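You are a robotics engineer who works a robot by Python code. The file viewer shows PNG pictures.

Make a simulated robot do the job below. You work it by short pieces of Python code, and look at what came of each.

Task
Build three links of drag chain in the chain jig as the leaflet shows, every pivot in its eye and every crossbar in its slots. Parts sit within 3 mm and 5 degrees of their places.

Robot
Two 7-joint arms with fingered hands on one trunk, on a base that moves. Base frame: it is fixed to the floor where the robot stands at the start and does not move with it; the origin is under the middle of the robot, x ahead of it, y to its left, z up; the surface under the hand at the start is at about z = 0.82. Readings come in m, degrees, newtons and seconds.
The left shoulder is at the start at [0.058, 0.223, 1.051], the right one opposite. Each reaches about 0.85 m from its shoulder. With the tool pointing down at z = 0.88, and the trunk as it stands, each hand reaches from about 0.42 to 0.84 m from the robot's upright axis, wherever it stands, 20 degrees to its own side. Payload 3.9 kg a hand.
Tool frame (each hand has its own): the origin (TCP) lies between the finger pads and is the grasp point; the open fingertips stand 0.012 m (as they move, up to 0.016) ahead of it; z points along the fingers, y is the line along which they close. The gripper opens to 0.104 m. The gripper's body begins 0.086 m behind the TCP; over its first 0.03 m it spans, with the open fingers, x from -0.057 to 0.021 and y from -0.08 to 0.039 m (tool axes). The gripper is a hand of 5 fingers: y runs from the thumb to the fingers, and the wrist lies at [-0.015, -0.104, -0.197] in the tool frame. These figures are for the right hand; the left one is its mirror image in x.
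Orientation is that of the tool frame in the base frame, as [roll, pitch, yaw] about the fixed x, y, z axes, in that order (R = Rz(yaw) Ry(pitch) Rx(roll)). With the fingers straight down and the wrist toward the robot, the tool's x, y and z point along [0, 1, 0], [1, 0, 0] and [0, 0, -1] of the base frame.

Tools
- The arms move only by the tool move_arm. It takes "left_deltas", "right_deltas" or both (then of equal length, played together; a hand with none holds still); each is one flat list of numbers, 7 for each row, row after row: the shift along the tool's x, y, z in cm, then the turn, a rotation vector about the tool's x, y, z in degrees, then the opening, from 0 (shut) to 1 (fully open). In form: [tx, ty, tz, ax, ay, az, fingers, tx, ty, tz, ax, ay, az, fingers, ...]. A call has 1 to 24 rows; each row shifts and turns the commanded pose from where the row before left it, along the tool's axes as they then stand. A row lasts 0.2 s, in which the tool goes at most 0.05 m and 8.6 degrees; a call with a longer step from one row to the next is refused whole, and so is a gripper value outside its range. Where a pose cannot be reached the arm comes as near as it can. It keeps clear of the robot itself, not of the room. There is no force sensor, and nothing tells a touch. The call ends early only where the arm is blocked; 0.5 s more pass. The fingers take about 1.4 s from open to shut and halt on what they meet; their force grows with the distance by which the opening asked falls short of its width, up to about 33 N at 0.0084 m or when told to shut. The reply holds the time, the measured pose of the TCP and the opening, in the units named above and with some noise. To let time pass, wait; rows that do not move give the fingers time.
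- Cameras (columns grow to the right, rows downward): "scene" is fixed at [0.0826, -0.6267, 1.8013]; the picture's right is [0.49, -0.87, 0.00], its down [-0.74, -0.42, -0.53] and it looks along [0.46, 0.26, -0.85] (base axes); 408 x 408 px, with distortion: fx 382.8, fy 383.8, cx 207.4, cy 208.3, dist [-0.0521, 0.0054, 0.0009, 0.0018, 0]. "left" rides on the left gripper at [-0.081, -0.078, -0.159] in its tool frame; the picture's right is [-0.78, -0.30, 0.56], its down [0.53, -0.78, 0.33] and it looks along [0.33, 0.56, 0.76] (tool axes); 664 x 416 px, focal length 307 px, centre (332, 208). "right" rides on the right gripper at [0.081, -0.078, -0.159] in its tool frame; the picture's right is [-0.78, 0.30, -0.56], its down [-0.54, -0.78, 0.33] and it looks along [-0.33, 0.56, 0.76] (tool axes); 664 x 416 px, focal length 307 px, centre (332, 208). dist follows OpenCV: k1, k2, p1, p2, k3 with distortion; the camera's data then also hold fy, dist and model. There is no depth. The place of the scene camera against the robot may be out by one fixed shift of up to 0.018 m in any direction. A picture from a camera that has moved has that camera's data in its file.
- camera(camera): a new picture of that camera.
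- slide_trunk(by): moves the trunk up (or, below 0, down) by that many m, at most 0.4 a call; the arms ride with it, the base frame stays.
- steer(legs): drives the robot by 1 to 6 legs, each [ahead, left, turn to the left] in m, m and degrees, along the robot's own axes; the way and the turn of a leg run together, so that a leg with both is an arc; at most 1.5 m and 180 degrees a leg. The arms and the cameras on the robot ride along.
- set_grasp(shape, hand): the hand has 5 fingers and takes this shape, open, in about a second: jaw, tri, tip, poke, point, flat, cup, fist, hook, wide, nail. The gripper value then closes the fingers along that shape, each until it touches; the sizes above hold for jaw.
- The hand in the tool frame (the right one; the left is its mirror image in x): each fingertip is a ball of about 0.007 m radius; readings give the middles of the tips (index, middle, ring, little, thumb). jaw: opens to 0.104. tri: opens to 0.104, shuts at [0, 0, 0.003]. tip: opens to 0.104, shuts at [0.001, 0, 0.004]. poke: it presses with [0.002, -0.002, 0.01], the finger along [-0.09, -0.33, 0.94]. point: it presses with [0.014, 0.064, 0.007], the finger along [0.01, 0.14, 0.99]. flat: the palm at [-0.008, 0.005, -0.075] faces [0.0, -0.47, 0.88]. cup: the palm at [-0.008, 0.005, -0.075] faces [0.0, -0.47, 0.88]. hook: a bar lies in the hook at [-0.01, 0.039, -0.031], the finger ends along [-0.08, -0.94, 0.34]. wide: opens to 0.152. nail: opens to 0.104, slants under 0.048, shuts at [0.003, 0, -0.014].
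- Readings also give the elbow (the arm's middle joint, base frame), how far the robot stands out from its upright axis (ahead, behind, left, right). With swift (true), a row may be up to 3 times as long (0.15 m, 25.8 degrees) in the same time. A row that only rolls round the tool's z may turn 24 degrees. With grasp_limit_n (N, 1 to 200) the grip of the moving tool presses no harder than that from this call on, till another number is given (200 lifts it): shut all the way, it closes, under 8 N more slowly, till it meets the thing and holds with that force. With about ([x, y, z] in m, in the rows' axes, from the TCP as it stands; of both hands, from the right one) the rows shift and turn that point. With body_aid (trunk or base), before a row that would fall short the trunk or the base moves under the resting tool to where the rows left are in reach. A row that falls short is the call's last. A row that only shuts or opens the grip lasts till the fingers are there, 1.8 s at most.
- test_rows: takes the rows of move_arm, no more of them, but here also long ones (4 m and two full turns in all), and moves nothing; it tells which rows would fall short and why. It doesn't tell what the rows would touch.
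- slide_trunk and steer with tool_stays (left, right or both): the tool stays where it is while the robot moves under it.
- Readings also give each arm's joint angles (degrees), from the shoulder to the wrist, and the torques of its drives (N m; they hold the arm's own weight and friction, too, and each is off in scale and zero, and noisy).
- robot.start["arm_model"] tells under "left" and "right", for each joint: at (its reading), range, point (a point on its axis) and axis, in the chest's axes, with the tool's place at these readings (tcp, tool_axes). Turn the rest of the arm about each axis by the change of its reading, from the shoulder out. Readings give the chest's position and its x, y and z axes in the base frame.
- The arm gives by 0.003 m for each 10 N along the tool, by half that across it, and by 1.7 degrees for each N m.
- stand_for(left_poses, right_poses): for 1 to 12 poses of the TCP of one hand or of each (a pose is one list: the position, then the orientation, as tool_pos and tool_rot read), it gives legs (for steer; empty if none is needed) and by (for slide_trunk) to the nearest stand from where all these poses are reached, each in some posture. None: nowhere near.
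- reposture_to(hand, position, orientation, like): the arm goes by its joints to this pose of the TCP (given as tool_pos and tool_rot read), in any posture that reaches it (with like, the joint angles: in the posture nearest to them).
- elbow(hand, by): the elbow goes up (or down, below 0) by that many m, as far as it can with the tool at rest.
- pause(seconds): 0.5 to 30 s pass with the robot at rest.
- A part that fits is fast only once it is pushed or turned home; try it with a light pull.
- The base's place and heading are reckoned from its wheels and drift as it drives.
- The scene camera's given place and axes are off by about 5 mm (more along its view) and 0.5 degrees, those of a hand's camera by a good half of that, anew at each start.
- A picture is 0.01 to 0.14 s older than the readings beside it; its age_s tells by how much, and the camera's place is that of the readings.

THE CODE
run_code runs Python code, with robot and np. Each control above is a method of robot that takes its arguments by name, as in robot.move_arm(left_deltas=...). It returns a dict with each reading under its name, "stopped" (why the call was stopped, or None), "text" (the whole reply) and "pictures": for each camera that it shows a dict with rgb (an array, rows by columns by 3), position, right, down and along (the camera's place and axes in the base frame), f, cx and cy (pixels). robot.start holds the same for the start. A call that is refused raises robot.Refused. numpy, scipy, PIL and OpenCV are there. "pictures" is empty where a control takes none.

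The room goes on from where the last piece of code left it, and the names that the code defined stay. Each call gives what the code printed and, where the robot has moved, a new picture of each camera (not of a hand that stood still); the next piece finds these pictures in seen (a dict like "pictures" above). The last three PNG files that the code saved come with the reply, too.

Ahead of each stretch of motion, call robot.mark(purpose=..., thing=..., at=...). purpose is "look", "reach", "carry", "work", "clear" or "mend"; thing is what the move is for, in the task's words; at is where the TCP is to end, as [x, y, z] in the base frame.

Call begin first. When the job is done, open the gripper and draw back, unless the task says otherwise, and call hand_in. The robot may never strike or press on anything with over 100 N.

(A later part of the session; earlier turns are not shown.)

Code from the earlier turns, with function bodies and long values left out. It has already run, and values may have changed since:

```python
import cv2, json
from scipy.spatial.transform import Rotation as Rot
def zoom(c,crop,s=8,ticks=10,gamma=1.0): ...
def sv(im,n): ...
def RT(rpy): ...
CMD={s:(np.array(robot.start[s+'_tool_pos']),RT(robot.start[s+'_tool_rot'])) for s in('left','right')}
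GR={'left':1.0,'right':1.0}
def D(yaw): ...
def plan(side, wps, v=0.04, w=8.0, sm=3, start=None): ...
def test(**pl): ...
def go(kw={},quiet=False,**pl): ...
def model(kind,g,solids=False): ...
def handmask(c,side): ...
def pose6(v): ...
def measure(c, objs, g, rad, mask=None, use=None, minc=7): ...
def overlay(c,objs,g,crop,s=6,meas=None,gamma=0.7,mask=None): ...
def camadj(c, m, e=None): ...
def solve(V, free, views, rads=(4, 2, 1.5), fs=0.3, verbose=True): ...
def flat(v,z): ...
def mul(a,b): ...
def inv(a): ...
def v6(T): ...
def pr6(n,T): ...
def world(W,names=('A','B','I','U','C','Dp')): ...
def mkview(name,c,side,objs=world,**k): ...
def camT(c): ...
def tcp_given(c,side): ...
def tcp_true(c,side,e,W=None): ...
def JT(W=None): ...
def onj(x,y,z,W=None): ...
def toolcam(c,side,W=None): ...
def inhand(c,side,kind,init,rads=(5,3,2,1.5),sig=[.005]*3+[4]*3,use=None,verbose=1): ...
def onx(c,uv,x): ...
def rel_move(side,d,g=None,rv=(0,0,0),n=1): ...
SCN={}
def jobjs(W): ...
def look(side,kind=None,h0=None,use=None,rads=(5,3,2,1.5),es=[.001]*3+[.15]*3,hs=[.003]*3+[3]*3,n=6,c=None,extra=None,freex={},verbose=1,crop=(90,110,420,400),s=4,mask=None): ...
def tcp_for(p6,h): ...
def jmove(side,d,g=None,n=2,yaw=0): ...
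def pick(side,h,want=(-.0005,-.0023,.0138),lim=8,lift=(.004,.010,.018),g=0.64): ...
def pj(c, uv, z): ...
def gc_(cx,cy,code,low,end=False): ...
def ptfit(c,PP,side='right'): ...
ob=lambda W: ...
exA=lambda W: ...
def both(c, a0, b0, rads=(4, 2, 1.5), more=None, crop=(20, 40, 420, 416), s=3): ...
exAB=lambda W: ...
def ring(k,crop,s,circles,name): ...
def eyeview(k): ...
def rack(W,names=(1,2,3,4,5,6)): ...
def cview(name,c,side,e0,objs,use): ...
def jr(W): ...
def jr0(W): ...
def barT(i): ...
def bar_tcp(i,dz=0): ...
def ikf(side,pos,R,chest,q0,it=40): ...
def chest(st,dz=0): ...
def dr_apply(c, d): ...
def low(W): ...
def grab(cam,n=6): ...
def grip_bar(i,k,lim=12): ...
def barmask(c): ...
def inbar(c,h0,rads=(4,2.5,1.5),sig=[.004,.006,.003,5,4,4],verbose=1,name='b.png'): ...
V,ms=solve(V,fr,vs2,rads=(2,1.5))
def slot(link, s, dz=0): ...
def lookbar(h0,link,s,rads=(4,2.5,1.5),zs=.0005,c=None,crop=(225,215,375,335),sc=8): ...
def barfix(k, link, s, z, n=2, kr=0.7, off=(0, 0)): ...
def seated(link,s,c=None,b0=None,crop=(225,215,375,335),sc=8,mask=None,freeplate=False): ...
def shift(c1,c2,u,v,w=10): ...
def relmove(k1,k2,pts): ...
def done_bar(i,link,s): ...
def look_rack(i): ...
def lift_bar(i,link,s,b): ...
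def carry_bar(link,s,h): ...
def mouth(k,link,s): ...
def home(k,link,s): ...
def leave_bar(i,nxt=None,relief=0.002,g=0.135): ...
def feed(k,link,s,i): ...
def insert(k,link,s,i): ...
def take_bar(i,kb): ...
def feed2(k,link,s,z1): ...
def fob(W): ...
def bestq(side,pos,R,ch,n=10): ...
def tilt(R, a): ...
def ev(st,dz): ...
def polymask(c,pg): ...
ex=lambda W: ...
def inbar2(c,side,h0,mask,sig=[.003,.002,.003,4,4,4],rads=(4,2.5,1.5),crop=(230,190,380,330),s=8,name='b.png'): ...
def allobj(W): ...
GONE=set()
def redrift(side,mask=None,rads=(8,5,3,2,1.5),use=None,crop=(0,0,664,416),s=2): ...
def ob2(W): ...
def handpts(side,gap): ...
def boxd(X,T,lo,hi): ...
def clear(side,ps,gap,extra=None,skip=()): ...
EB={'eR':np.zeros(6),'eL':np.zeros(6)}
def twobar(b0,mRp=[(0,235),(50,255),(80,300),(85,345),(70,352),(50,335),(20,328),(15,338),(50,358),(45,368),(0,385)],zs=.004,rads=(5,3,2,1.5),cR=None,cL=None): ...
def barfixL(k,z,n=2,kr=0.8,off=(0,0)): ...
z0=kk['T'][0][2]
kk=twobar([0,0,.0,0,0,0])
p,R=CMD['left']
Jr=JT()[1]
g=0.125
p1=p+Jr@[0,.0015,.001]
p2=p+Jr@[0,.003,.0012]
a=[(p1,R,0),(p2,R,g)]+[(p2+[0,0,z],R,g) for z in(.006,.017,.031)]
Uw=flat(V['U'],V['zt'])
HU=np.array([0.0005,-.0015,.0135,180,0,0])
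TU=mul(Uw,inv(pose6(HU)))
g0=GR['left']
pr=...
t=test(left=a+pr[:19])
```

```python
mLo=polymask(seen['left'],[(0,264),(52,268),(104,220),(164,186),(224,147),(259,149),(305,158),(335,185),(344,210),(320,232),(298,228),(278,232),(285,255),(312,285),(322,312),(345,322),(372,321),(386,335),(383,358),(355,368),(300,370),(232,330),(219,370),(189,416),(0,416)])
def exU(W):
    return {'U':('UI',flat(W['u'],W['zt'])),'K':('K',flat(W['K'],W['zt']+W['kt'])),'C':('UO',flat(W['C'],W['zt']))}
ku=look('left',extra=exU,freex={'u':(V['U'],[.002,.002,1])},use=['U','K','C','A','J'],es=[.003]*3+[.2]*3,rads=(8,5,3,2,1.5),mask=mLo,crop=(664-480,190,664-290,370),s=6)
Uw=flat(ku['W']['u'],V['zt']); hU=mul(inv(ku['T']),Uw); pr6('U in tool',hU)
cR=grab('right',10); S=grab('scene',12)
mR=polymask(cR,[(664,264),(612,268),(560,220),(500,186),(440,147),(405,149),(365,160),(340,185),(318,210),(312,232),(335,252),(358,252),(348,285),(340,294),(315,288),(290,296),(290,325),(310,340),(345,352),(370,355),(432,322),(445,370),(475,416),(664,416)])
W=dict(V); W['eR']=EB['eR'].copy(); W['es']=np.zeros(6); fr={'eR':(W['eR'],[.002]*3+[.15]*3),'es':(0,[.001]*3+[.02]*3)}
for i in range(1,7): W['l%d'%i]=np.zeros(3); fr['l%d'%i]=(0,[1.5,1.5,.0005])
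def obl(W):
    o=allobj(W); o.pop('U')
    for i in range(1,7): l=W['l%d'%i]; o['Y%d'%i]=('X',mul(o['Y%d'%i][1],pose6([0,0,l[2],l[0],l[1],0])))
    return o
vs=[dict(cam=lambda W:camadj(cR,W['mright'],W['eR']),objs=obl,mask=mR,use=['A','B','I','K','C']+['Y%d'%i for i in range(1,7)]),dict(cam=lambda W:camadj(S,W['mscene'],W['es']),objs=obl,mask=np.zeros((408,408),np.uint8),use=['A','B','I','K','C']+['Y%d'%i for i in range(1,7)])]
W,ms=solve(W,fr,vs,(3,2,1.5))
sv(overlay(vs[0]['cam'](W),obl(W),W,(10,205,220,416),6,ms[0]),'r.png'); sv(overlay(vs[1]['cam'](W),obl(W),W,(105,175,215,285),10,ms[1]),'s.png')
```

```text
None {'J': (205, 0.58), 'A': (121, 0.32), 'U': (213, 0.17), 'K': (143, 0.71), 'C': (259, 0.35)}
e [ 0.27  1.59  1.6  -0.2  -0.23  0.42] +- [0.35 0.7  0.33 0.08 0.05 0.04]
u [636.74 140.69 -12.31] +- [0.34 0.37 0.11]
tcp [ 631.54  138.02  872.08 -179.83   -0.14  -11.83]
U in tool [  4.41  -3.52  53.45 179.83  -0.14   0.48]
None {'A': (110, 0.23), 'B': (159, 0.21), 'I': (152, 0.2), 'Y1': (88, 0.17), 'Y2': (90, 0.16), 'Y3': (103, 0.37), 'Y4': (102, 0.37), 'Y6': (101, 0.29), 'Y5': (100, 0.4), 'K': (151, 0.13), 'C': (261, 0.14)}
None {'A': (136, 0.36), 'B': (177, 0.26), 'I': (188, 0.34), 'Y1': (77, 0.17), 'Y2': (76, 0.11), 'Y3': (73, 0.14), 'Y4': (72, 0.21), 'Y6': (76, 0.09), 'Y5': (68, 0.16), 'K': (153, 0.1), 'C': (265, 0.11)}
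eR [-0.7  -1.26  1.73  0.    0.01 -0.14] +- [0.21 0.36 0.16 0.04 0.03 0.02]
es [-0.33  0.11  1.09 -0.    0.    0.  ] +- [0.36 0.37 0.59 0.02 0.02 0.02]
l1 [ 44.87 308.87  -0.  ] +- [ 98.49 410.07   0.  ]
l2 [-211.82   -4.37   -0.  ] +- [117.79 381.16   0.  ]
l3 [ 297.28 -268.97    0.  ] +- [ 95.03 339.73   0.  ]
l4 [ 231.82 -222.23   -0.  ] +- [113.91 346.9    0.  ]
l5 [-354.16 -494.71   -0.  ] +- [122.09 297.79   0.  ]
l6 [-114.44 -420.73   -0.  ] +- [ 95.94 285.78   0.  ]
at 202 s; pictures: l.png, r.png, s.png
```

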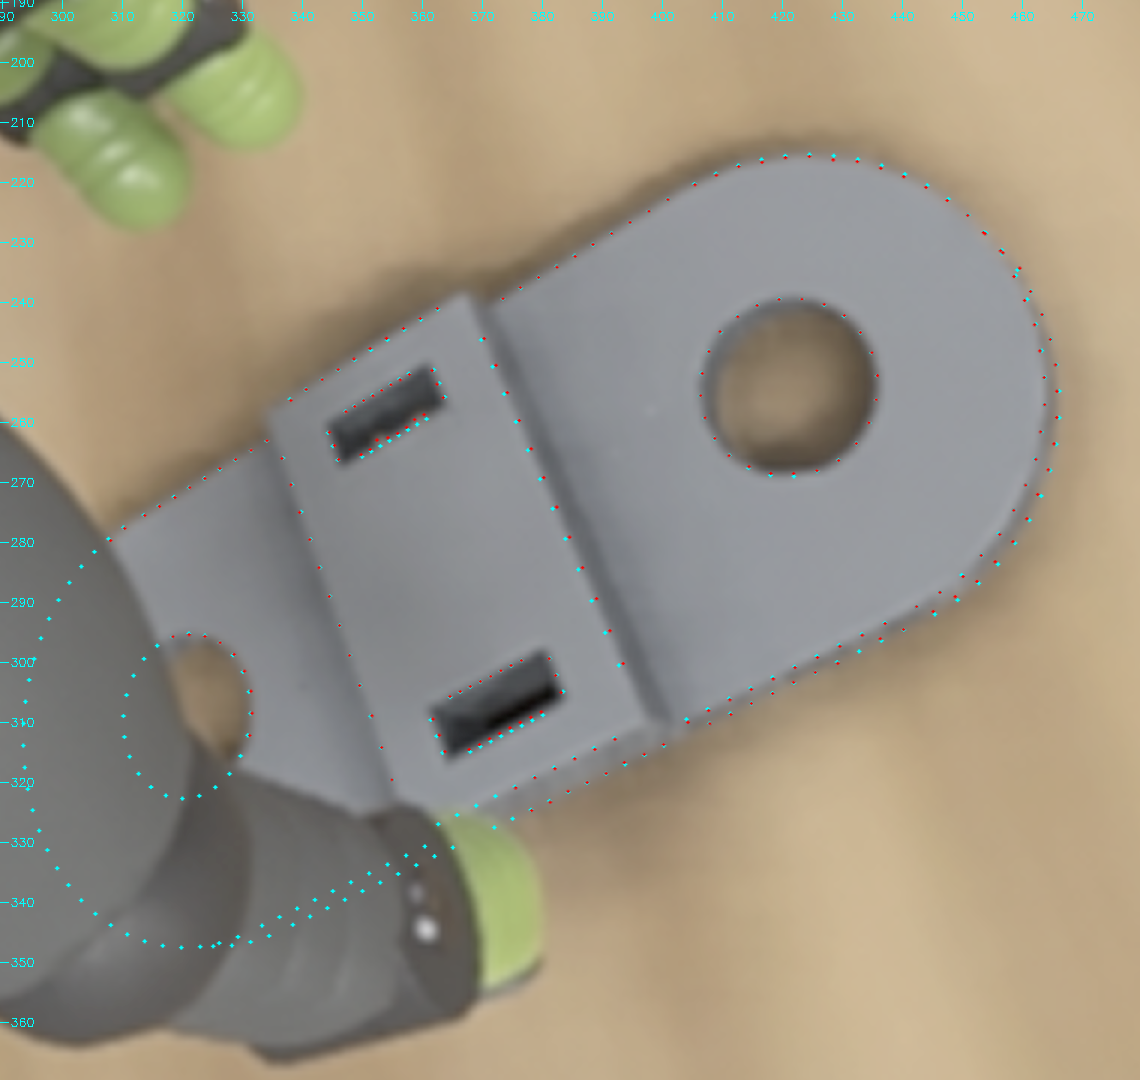

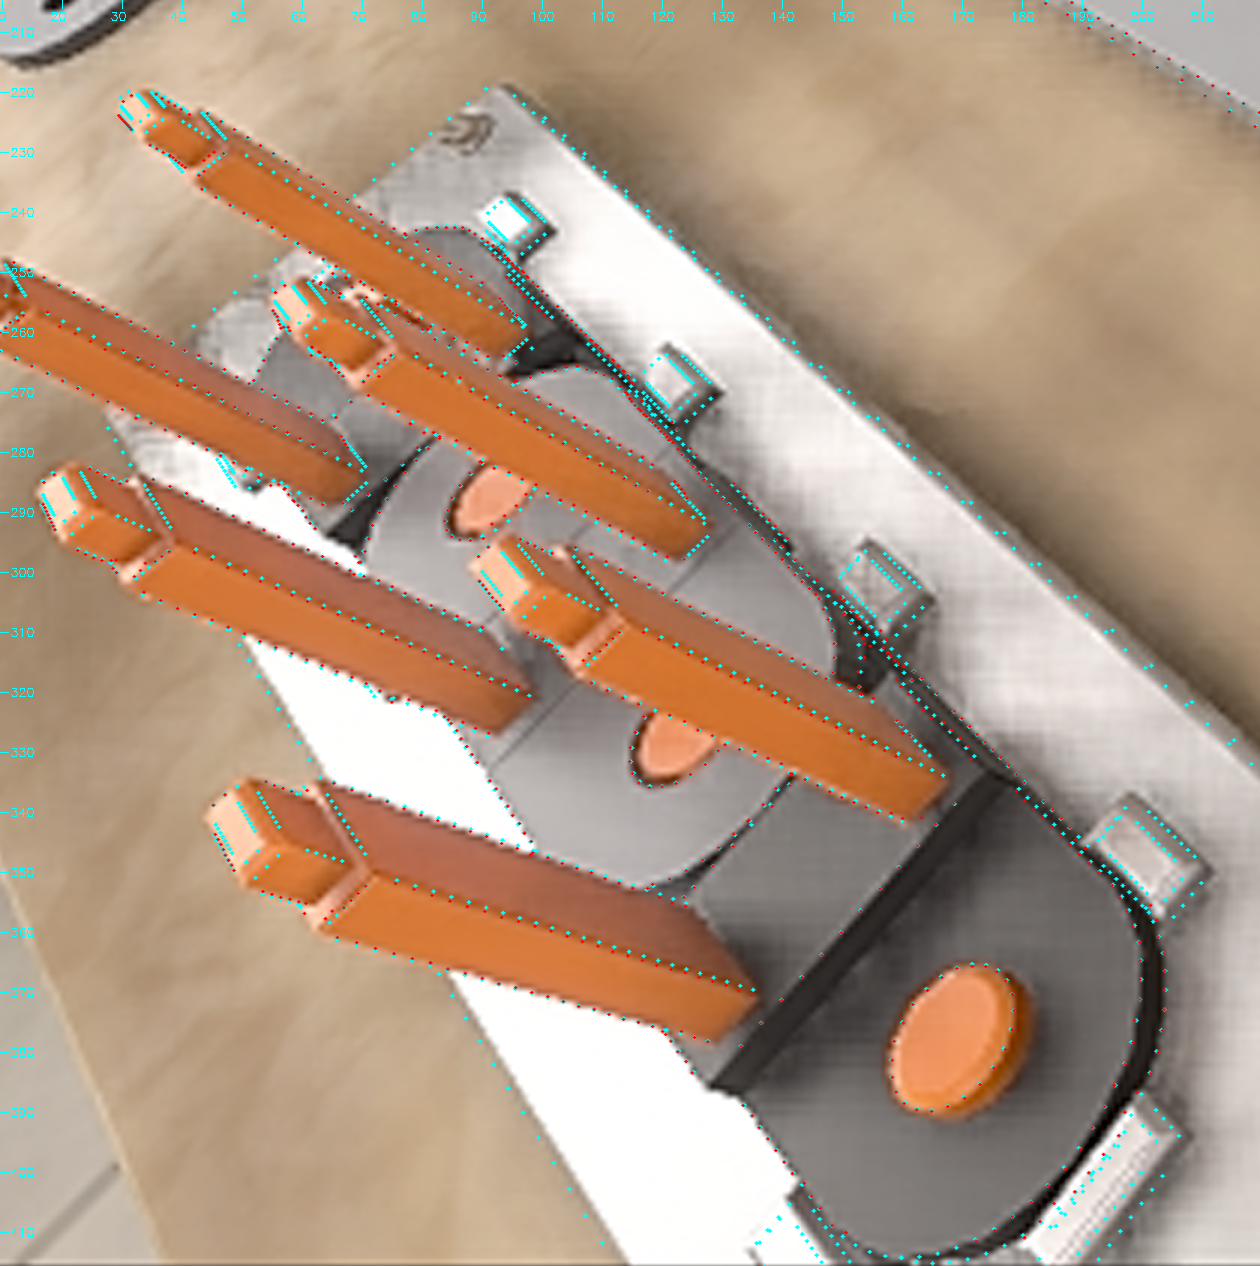

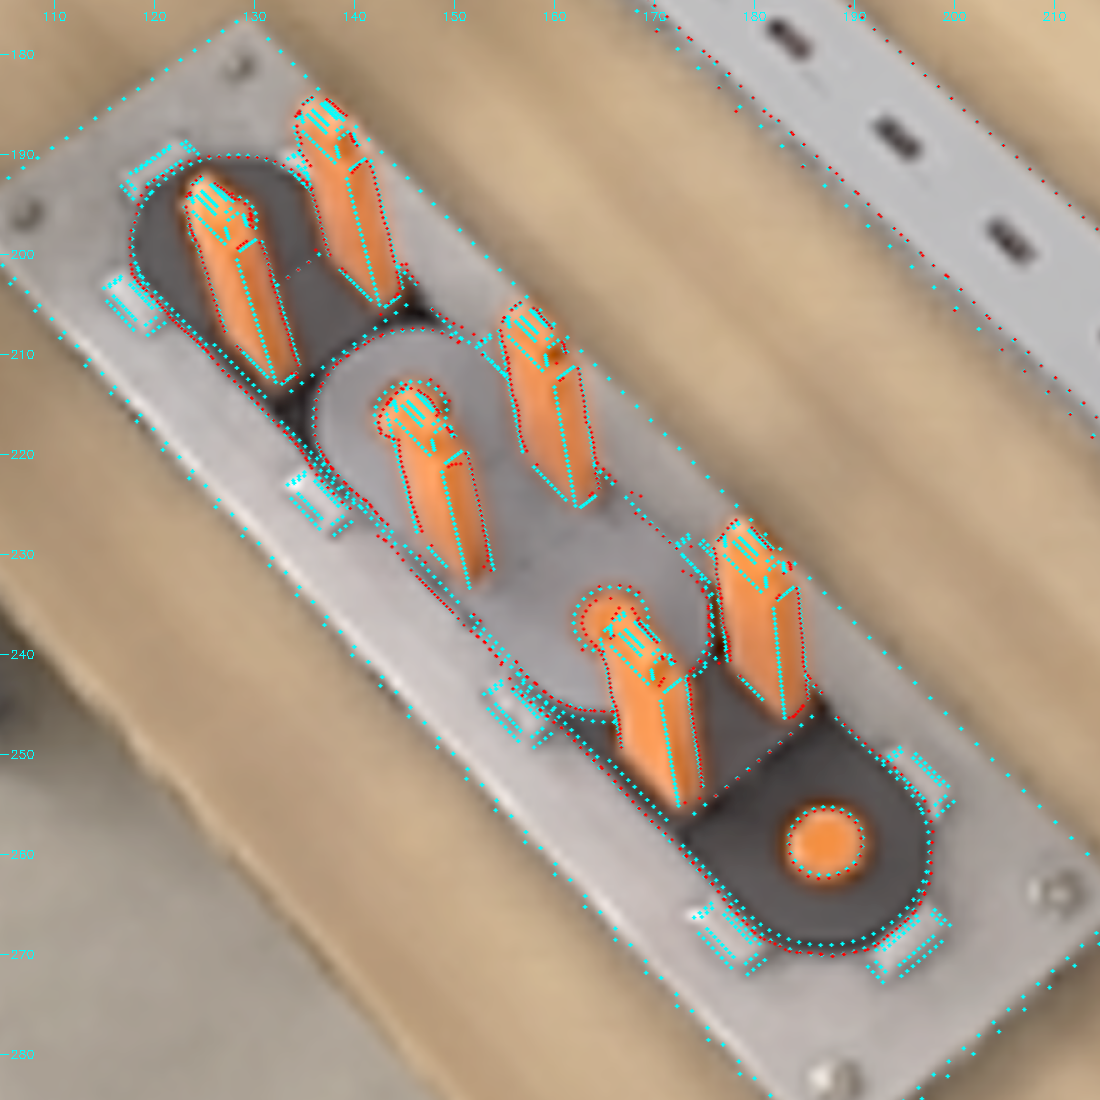

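```python
p,R=CMD['left']; d=hU[0]-np.array([0,-.001,.0128]); R2=R@RT([0,0,0.5])
a=[(p+R@(d*[fl,fl,f]),R2,g) for f,fl,g in((.3,.6,.72),(.6,1,.72),(.82,1,.70),(.95,1,.68),(1,1,.68))]
r=go(left=a)
ku=look('left',extra=exU,freex={'u':(ku['W']['u'],[.0005,.0005,.3])},use=['U','K','C','A','J'],es=[.003]*3+[.2]*3,rads=(6,4,2.5,1.5),mask=mLo,crop=(664-470,170,664-280,360),s=6)
Uw=flat(ku['W']['u'],V['zt']); hU=mul(inv(ku['T']),Uw); pr6('U in tool',hU)
```

```text
t 203.5 stopped None
left [0.6364, 0.1385, 0.8314] [180.0, 0.4, -12.2] err mm [-0.1 -1.2 -0. ] deg [-0.   0.6  0.1] gap 0.0706
  q [91.2, 36.6, -71.1, 40.0, 111.9, -99.3, -96.0] tq [17.78, -0.62, 2.96, 1.65, 0.56, -0.1, -0.12]
  tips [[-0.0089, 0.0413, 0.004], [0.0093, 0.0426, 0.0044], [0.0252, -0.0064, -0.0551], [0.0363, -0.0078, -0.0624], [0.0, -0.0426, 0.0024]]
None {'J': (126, 0.42), 'A': (30, 0.35), 'U': (202, 0.21), 'K': (122, 0.89), 'C': (252, 0.38)}
e [-2.06  2.84 -0.12  0.23  0.33  0.05] +- [0.34 0.57 0.32 0.07 0.05 0.04]
u [635.88 140.08 -12.2 ] +- [0.31 0.37 0.11]
tcp [636.06 138.95 831.95 179.89   0.55 -12.43]
U in tool [  -0.28   -1.08   13.31 -179.89    0.55   -0.22]
at 204 s; pictures: scene, left, l.png
```

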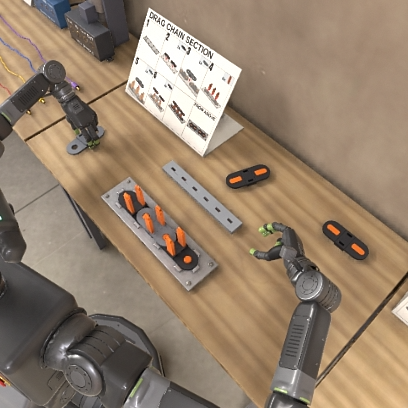

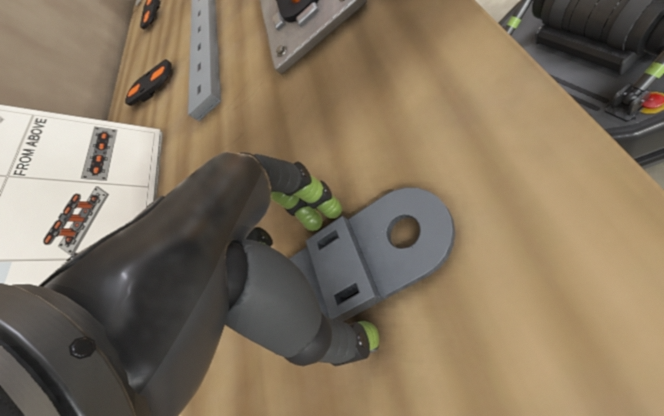

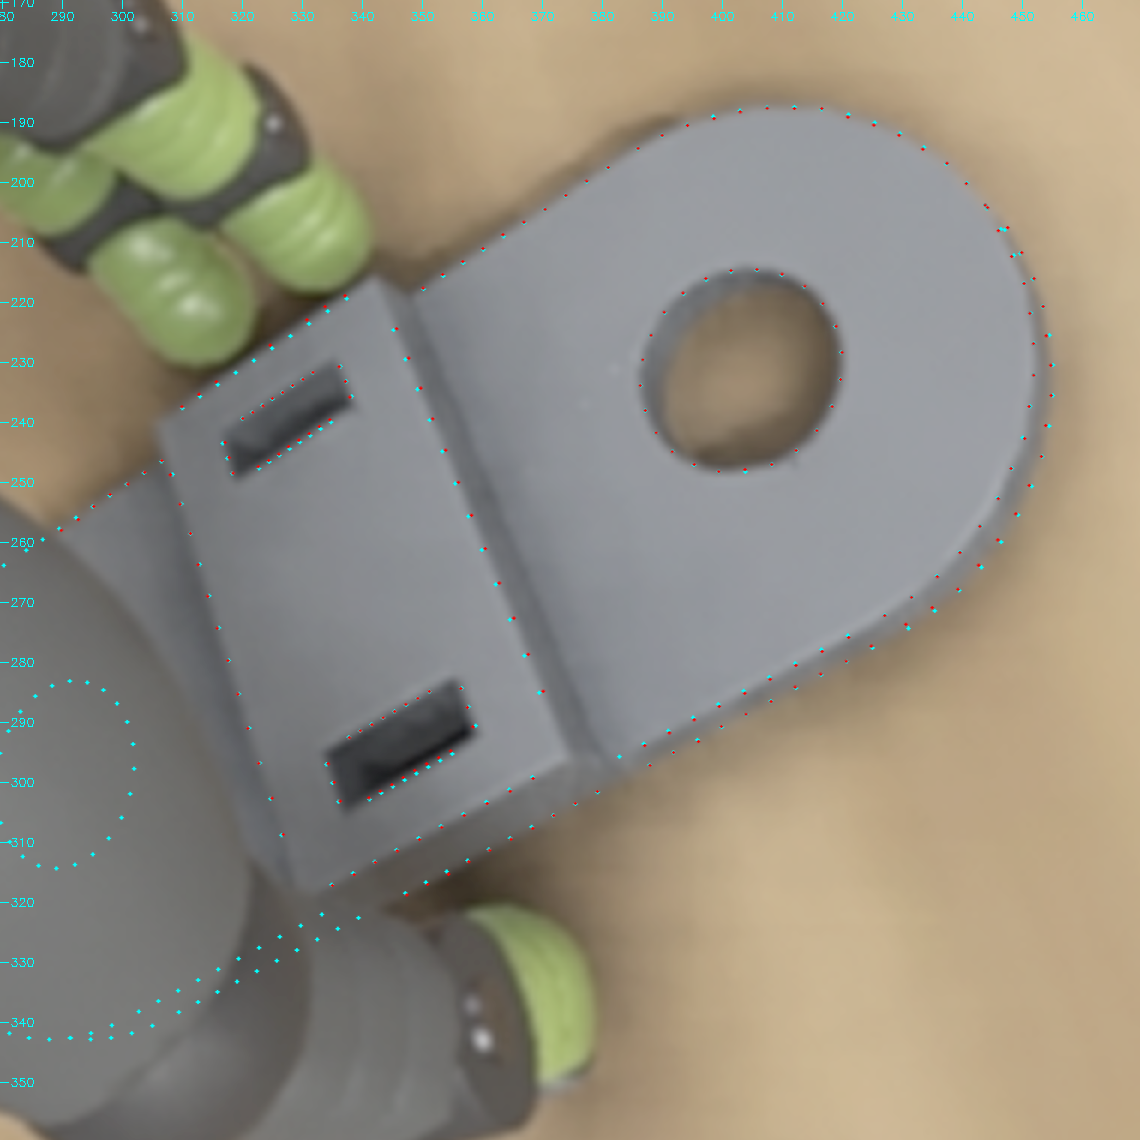

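```python
a=rel_move('left',[0,0,.0019],0.64,n=1); p,R=a[-1][:2]
r=go(left=a+[(p,R,0),(p,R,0)],kw=dict(grasp_limit_n=8))
robot.mark(purpose='carry',thing='upper inner plate',at=[.471,-.2555,.925])
r=go(left=[(p+[0,0,z],R,0) for z in(.003,.009,.018,.03)])
mLp=polymask(seen['left'],[(0,264),(52,268),(104,220),(164,186),(224,147),(259,149),(305,160),(335,190),(346,215),(335,228),(312,240),(295,236),(280,238),(292,256),(315,285),(324,305),(345,310),(365,308),(380,320),(378,345),(355,362),(300,368),(232,330),(219,370),(189,416),(0,416)])
def inplate(c,side,kind,h0,mask,sig=[.003]*3+[4]*3,rads=(5,3,2,1.5),crop=(280,170,470,360),s=6,name='b.png',verbose=0):
    W=dict(V); W['H']=np.array(h0,float); ct=toolcam(c,side)
    v=dict(cam=lambda W:ct,objs=lambda W:{'H':(kind,pose6(W['H']))},mask=mask)
    W,ms=solve(W,{'H':(W['H'],sig)},[v],rads,verbose=verbose)
    if name: sv(overlay(ct,v['objs'](W),W,crop,s,ms[0]),name)
    pr6('in hand',pose6(W['H'])); return W['H']
hU=inplate(grab('left',8),'left','UI',[0,-.001,.0118,180,0,0],mLp,verbose=1)
```

```text
t 204.8 stopped None
left [0.6364, 0.1386, 0.8311] [-179.9, 0.4, -12.3] err mm [ 0.4 -0.4  1.1] deg [ 0.2 -0.2  0.1] gap 0.0517
  q [91.2, 36.5, -71.1, 39.9, 111.8, -99.4, -96.1] tq [16.31, 0.1, 2.2, 1.67, 0.25, 0.18, -0.07]
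  tips [[-0.0086, 0.0329, 0.004], [0.0082, 0.0331, 0.0033], [0.0244, -0.0071, -0.0631], [0.0353, -0.0074, -0.0693], [-0.0003, -0.0332, 0.0026]]
t 206.2 stopped None
left [0.6381, 0.1377, 0.8606] [-179.9, 0.5, -12.2] err mm [ 2.1 -1.3  0.6] deg [ 0.2 -0.1  0.2] gap 0.0513
  q [94.8, 36.8, -73.1, 40.3, 113.8, -101.1, -94.3] tq [20.29, -1.42, 3.16, 1.15, 0.72, 0.01, 0.0]
  tips [[-0.0086, 0.0329, 0.004], [0.0082, 0.0331, 0.0033], [0.0251, -0.0049, -0.0665], [0.0371, -0.0056, -0.0708], [-0.0003, -0.0332, 0.0026]]
None {'H': (183, 0.21)}
H [ -0.35  -0.62  12.95 179.7    0.46   0.12] +- [0.11 0.18 0.28 0.31 0.37 0.21]
in hand [ -0.35  -0.62  12.95 179.7    0.46   0.12]
at 206 s; pictures: scene, left, b.png
```

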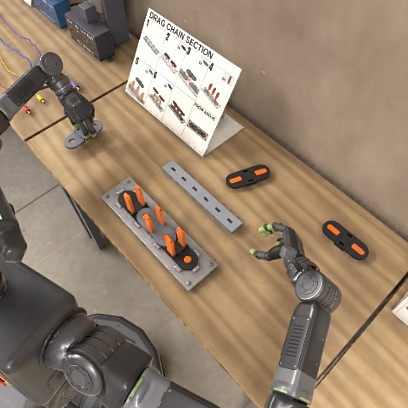

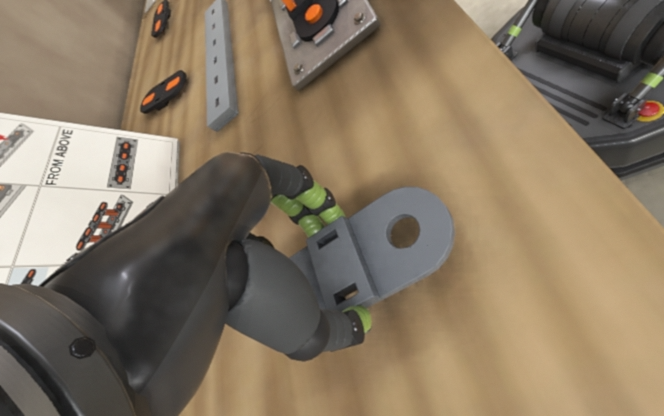

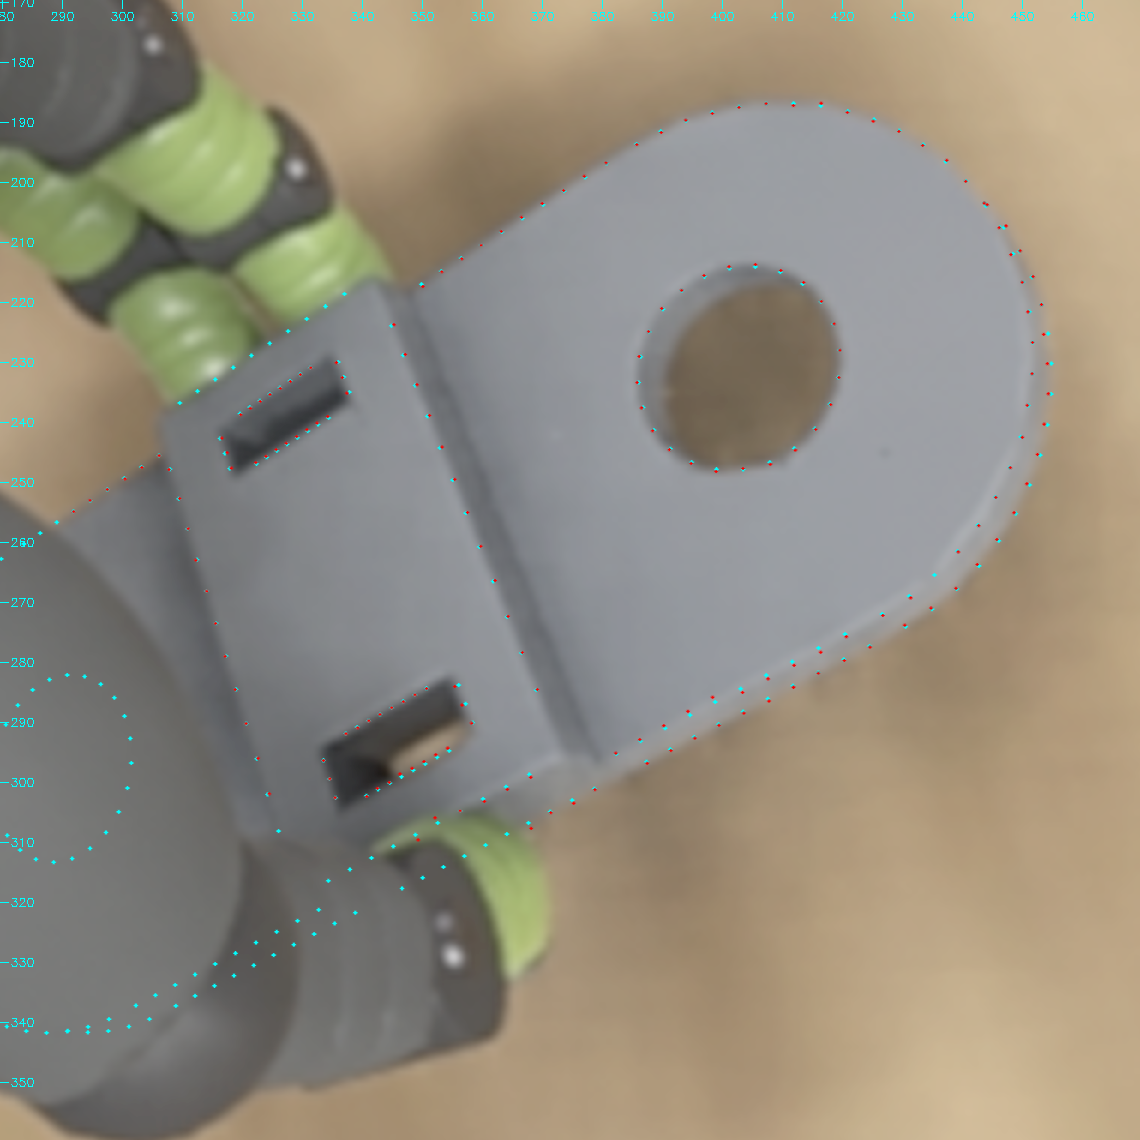

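```python
GONE.add('U')
def upper(link,dz=0):
    return v6(mul(pose6(SCN[link][1]),(np.array([0,0,V['tb']+V['xh']+dz]),np.eye(3))))
t_,R_=tcp_for(upper('I',.0115+.010),hU); pr6('goal',(t_,R_)); p,R=CMD['left']
w=[(np.array([.605,.06,.925]),D(5),0),(np.array([.555,-.06,.963]),D(35),0),(t_+JT()[1]@[.035,0,.014],R_,0),(t_+[0,0,.006],R_,0,.018),(t_,R_,0,.008)]
pr=plan('left',w,v=0.026,w=5.8); 
plpts=np.array([(x,y,.0135) for x,y in[(0,0),(.045,0),(-.045,0),(.073,0),(-.073,0),(.06,.022),(.06,-.022),(-.06,.022),(-.06,-.022),(.03,.028),(.03,-.028),(-.03,.028),(-.03,-.028),(0,.019),(0,-.019)]])
print(clear('left',pr,.056,plpts)); t=test(left=pr)
if 'every row' in t['text']: r=go(left=pr)
```

```text
goal [ 472.31 -255.72  947.47 -179.7     0.46   72.6 ]
[(258, 'Y1'), (245, 'Y1'), (225, 'Y1'), (205, 'Y1'), (186, 'Y1'), (165, 'Y1'), (143, 'Y2'), (115, 'Y2'), (88, 'Y2'), (64, 'Y1'), (41, 'Y1'), (25, 'Y2'), (25, 'Y1'), (24, 'Y2'), (24, 'Y1'), (24, 'Y2'), (22, 'Y1'), (20, 'Y1'), (15, 'Y3'), (12, 'Y3'), (9, 'Y3')]
21 rows: every row is in reach
left fingertips at the last pose, as now bent (base frame): [[0.502, -0.276, 0.943], [0.508, -0.26, 0.944], [0.477, -0.232, 1.013], [0.479, -0.22, 1.018], [0.442, -0.248, 0.944]]
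t 210.8 stopped None
left [0.4729, -0.259, 0.9467] [180.0, 0.2, 72.8] err mm [ 0.6 -3.3 -0.8] deg [ 0.2 -0.4  0.2] gap 0.0513
  q [115.0, 11.2, -86.0, 111.0, 69.6, -86.6, 84.1] tq [15.49, -0.77, 5.18, -0.99, -0.86, 0.31, 0.0]
  tips [[-0.0078, 0.033, 0.0035], [0.008, 0.0327, 0.0042], [0.0251, -0.0049, -0.0665], [0.0371, -0.0056, -0.0708], [-0.0003, -0.0332, 0.0026]]
at 211 s; pictures: scene, left
```

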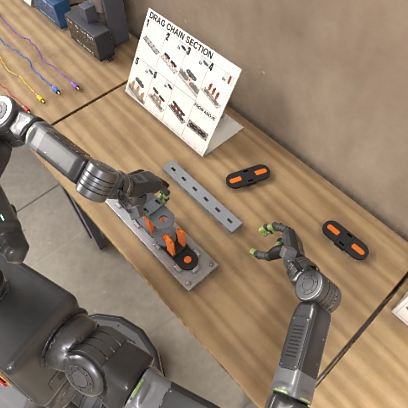

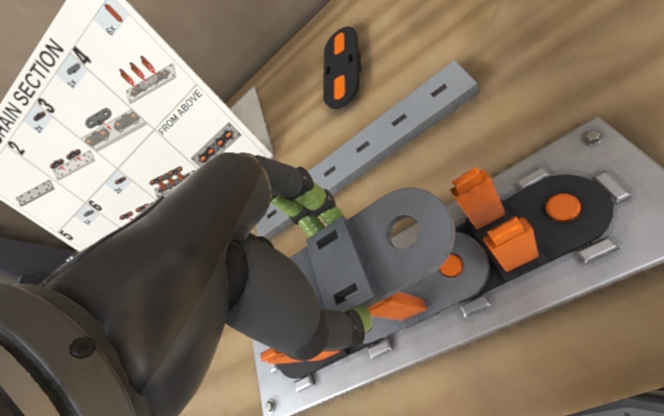

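```python
mRh=polymask(seen['left'],[(664,264),(612,268),(560,220),(500,186),(440,147),(405,149),(365,160),(340,185),(318,210),(312,232),(335,252),(358,252),(348,285),(340,294),(315,288),(290,296),(290,325),(310,340),(345,352),(370,355),(432,322),(445,370),(475,416),(664,416)])
YS=['Y%d'%i for i in range(1,7)]
def twoplate(b0,link='I',kind='UI',mR=None,mL=None,rads=(5,3,2,1.5),cR=None,cL=None,cropR=(0,190,200,390),cropL=(290,150,550,360),hand='left',sR=6,sL=5,sg=[.003,.003,.004,2,2,3],useR=None,useL=None):
    cR=cR or grab('right',8); cL=cL or grab('left',8); Ts=mul(JT(),pose6(upper(link)))
    W=dict(V); W['x']=np.array(b0,float); W['eR']=EB['eR'].copy(); W['eL']=EB['eL'].copy()
    def ob(W):
        o=allobj(W); o['H']=(kind,mul(Ts,pose6(W['x']))); return o
    base=['A','B','I','H']+YS+[n for n in('UU','UA','UB') if n in SCN]
    vs=[dict(cam=lambda W:camadj(cR,W['mright'],W['eR']),objs=ob,mask=mR,use=useR or base),dict(cam=lambda W:camadj(cL,W['mleft'],W['eL']),objs=ob,mask=mL,use=useL or base)]
    W,ms=solve(W,{'x':(W['x'],sg),'eR':(W['eR'],[.002]*3+[.15]*3),'eL':(W['eL'],[.002]*3+[.15]*3)},vs,rads)
    EB['eR']=W['eR'];EB['eL']=W['eL']; T_=tcp_true(cL,'left',W['eL']) if hand=='left' else tcp_true(cR,'right',W['eR']); rel=pose6(W['x'])
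    H=mul(inv(T_),mul(Ts,rel)); pr6('tcp',T_); pr6('in hand',H)
    print('slots off the tongues (far, near), z over their tops',[np.round(1000*(rel[0]+rel[1]@[0,s*.019,0]-[0,s*.019,V['xth']]),2) for s in(-1,1)])
    sv(overlay(vs[0]['cam'](W),ob(W),W,cropR,sR,ms[0]),'r.png'); sv(overlay(vs[1]['cam'](W),ob(W),W,cropL,sL,ms[1]),'l.png')
    CMD[hand]=T_
    return dict(cR=cR,cL=cL,T=T_,H=H,rel=rel,x=W['x'],W=W,Ts=Ts)
cR=grab('right',8); sv(zoom(cR,(0,100,260,416),4)[0],'r0.png')
```

```text
at 211 s; pictures: r0.png
```

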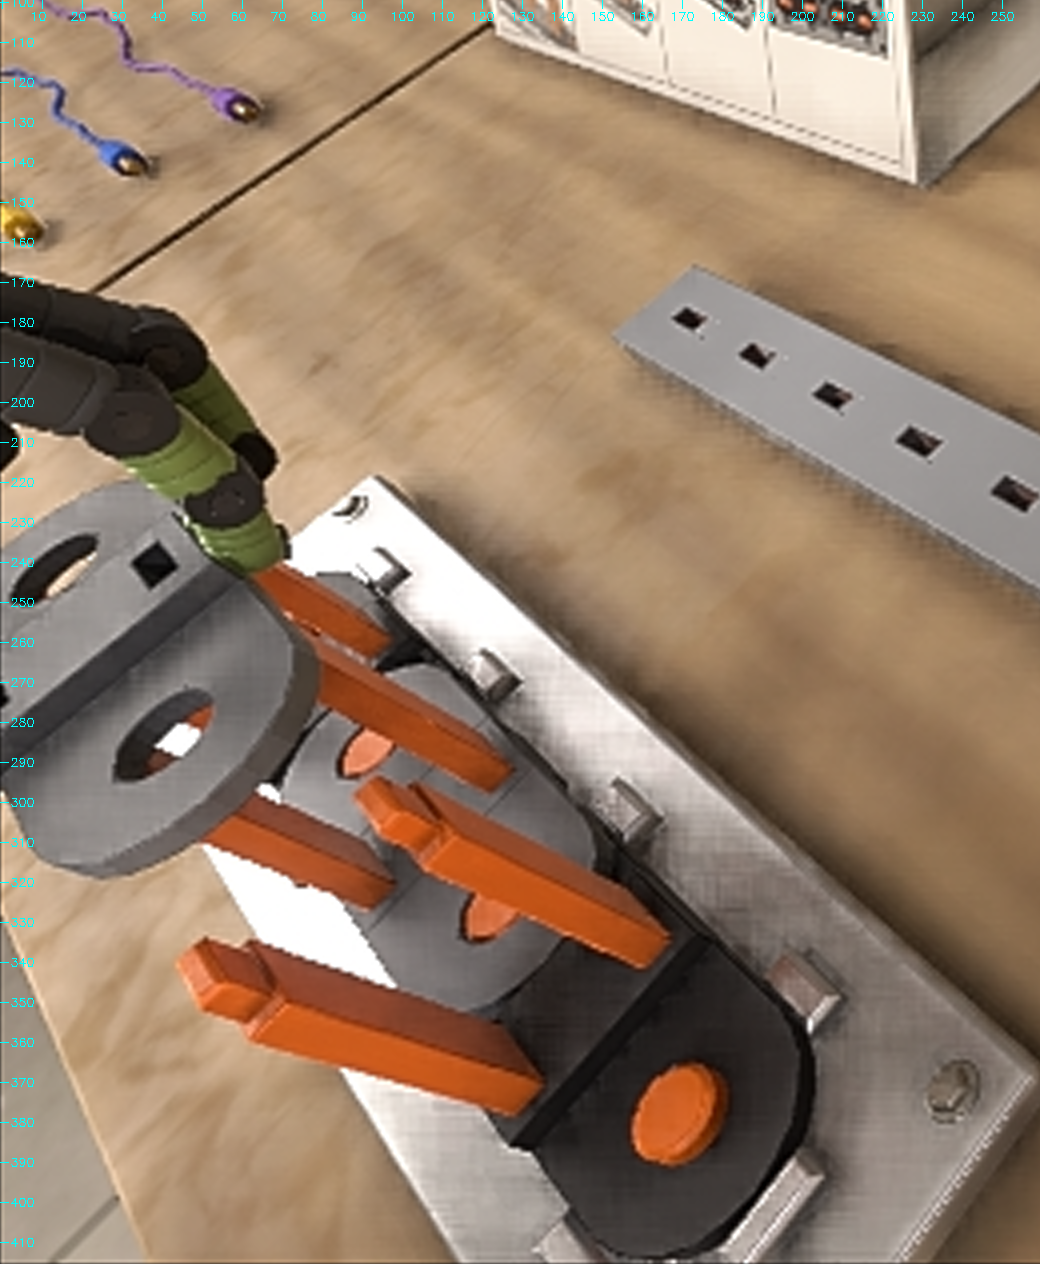

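```python
mR=mRh.copy(); cv2.fillPoly(mR,[np.array([(0,160),(55,175),(78,240),(72,256),(55,250),(42,232),(28,218),(0,218)],np.int32)],1)
kp=twoplate([0,0,.0215,0,0,0],mR=mR,mL=mLp,rads=(7,5,3,2,1.5))
print('left-only in hand',np.round(hU*([1000]*3+[1]*3),2))
```

```text
None {'A': (81, 0.48), 'B': (159, 0.25), 'I': (150, 0.18), 'Y1': (26, 0.11), 'Y3': (66, 0.45), 'Y4': (52, 0.33), 'Y6': (100, 0.33), 'Y5': (104, 0.44), 'H': (162, 0.15)}
None {'A': (36, 0.13), 'B': (146, 0.28), 'I': (110, 0.27), 'Y2': (20, 0.6), 'Y4': (66, 0.47), 'Y6': (86, 0.5), 'Y5': (77, 0.55), 'H': (171, 0.2)}
x [ 1.8  -2.42 18.41 -0.05 -0.17  0.46] +- [0.1  0.1  0.13 0.19 0.08 0.09]
eR [-0.4  -2.03  2.73 -0.11 -0.09 -0.19] +- [0.27 0.35 0.28 0.05 0.04 0.05]
eL [-0.1  -0.63  4.14  0.07  0.06 -0.07] +- [0.2  0.26 0.16 0.05 0.05 0.03]
tcp [ 475.24 -255.02  944.47 -179.98    0.08   72.93]
in hand [ -0.18  -0.84  13.03 179.93   0.25  -0.  ]
slots off the tongues (far, near), z over their tops [array([ 1.95, -2.42,  6.93]), array([ 1.64, -2.42,  6.9 ])]
left-only in hand [ -0.35  -0.62  12.95 179.7    0.46   0.12]
at 211 s; pictures: r.png, l.png
```

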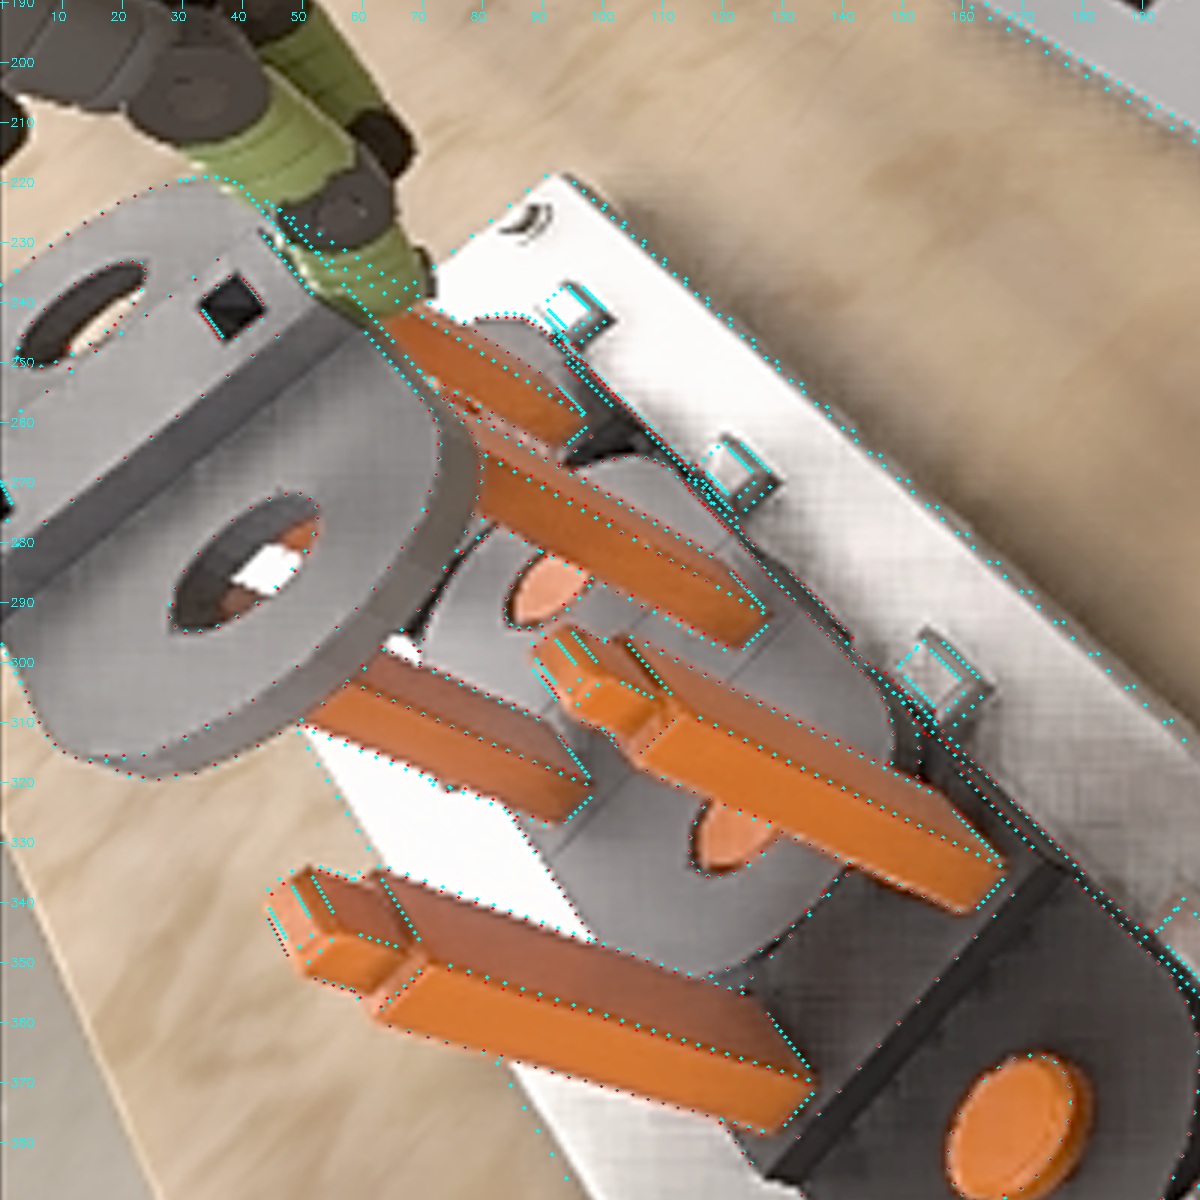

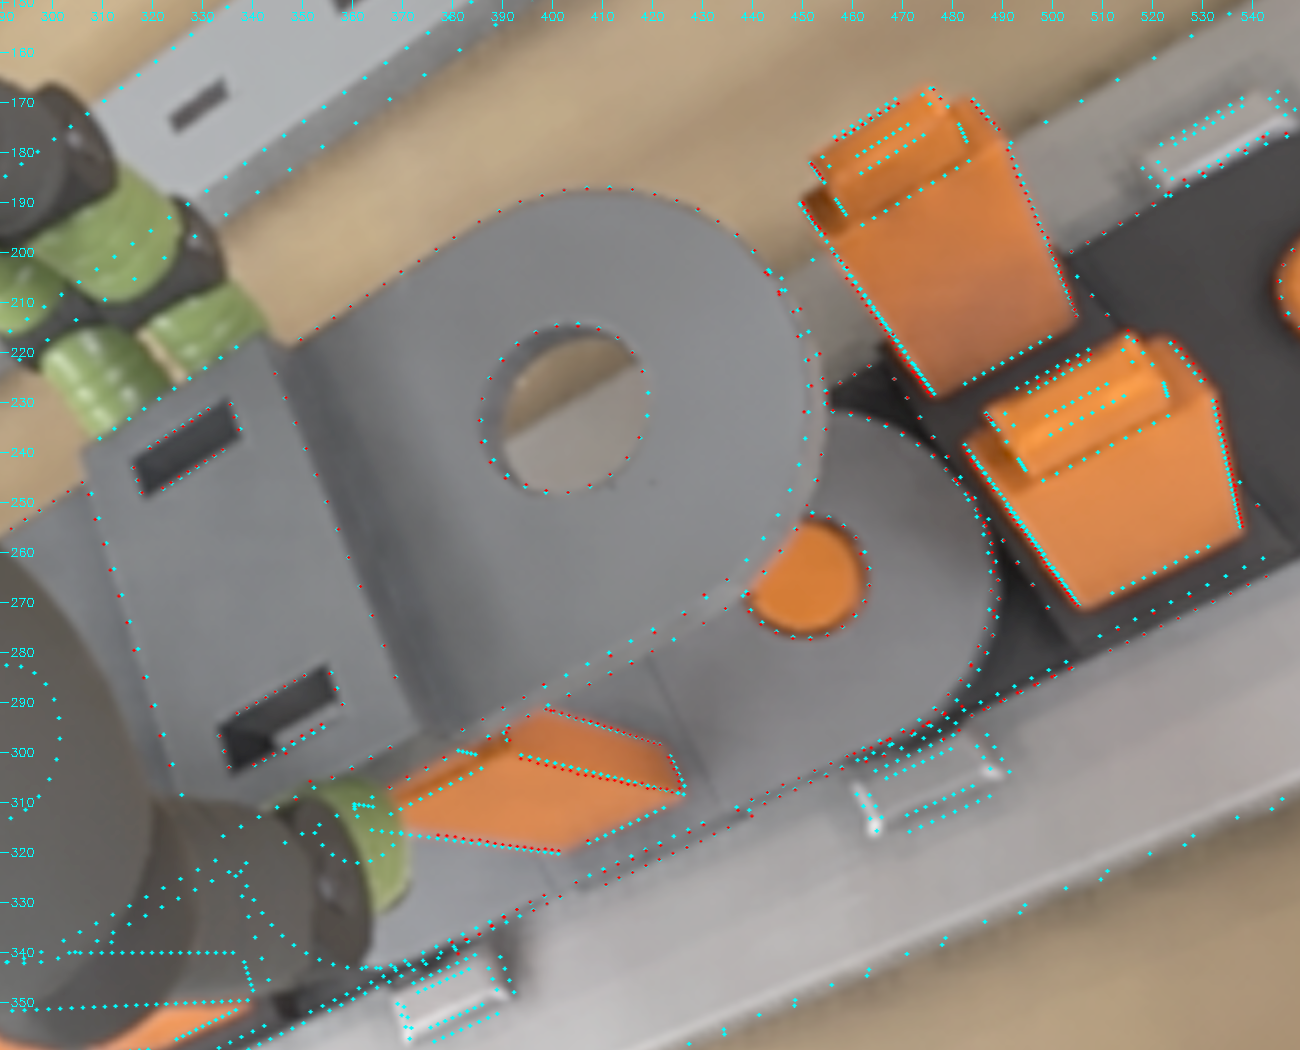

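```python
def platefix(k,side,z,n=3,kr=0.8,off=(0,0)):
    Ts=k['Ts']; rv=-kr*Rot.from_matrix(k['rel'][1]).as_rotvec(); ow=Ts[0]+Ts[1]@k['rel'][0]; goal=Ts[0]+Ts[1]@[off[0],off[1],z]; p,R=CMD[side]; o=[]
    for j in range(1,n+1):
        fl=min(1,1.5*j/n); Q=Rot.from_rotvec(Ts[1]@rv*fl).as_matrix(); o.append((ow+(goal-ow)*[fl,fl,j/n]+Q@(p-ow),Q@R,0))
    return o
AP=np.array([-.0002,-.0002])
r=go(left=platefix(kp,'left',.0115+.0028,off=AP+0.15*(kp['x'][:2]-AP)))
kp=twoplate([0,0,.0138,0,0,0],mR=mR,mL=mLp)
```

```text
t 211.7 stopped None
left [0.4713, -0.2591, 0.943] [-179.6, 0.6, 72.2] err mm [-1.6 -3.1  2.6] deg [-0.3  0.4 -0.4] gap 0.0513
  q [114.5, 11.3, -86.0, 111.4, 69.4, -86.1, 84.1] tq [15.29, 0.62, 5.06, -1.2, -0.9, 0.27, 0.03]
  tips [[-0.0078, 0.033, 0.0035], [0.008, 0.0327, 0.0042], [0.0251, -0.0049, -0.0665], [0.0371, -0.0056, -0.0708], [-0.0003, -0.0332, 0.0026]]
None {'A': (75, 0.55), 'B': (159, 0.26), 'I': (140, 0.16), 'Y1': (32, 0.16), 'Y3': (66, 0.5), 'Y4': (44, 0.38), 'Y6': (101, 0.33), 'Y5': (104, 0.45), 'H': (187, 0.18)}
None {'A': (31, 0.16), 'B': (147, 0.27), 'I': (96, 0.21), 'Y2': (26, 0.49), 'Y4': (57, 0.37), 'Y6': (84, 0.44), 'Y5': (78, 0.38), 'H': (174, 0.24)}
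x [-0.56 -0.35 14.34  0.42  0.22  0.08] +- [0.1  0.09 0.13 0.18 0.09 0.09]
eR [-0.24 -2.66  2.85 -0.22 -0.1  -0.19] +- [0.3  0.36 0.28 0.05 0.04 0.05]
eL [-2.76 -2.37  4.57 -0.21  0.02  0.02] +- [0.19 0.22 0.16 0.05 0.04 0.03]
tcp [ 472.85 -256.51  940.24 -179.43    0.41   72.38]
in hand [ -0.33  -0.95  12.89 179.84   0.19  -0.17]
slots off the tongues (far, near), z over their tops [array([-0.54, -0.35,  2.71]), array([-0.59, -0.35,  2.98])]
at 212 s; pictures: scene, left, r.png, l.png
```

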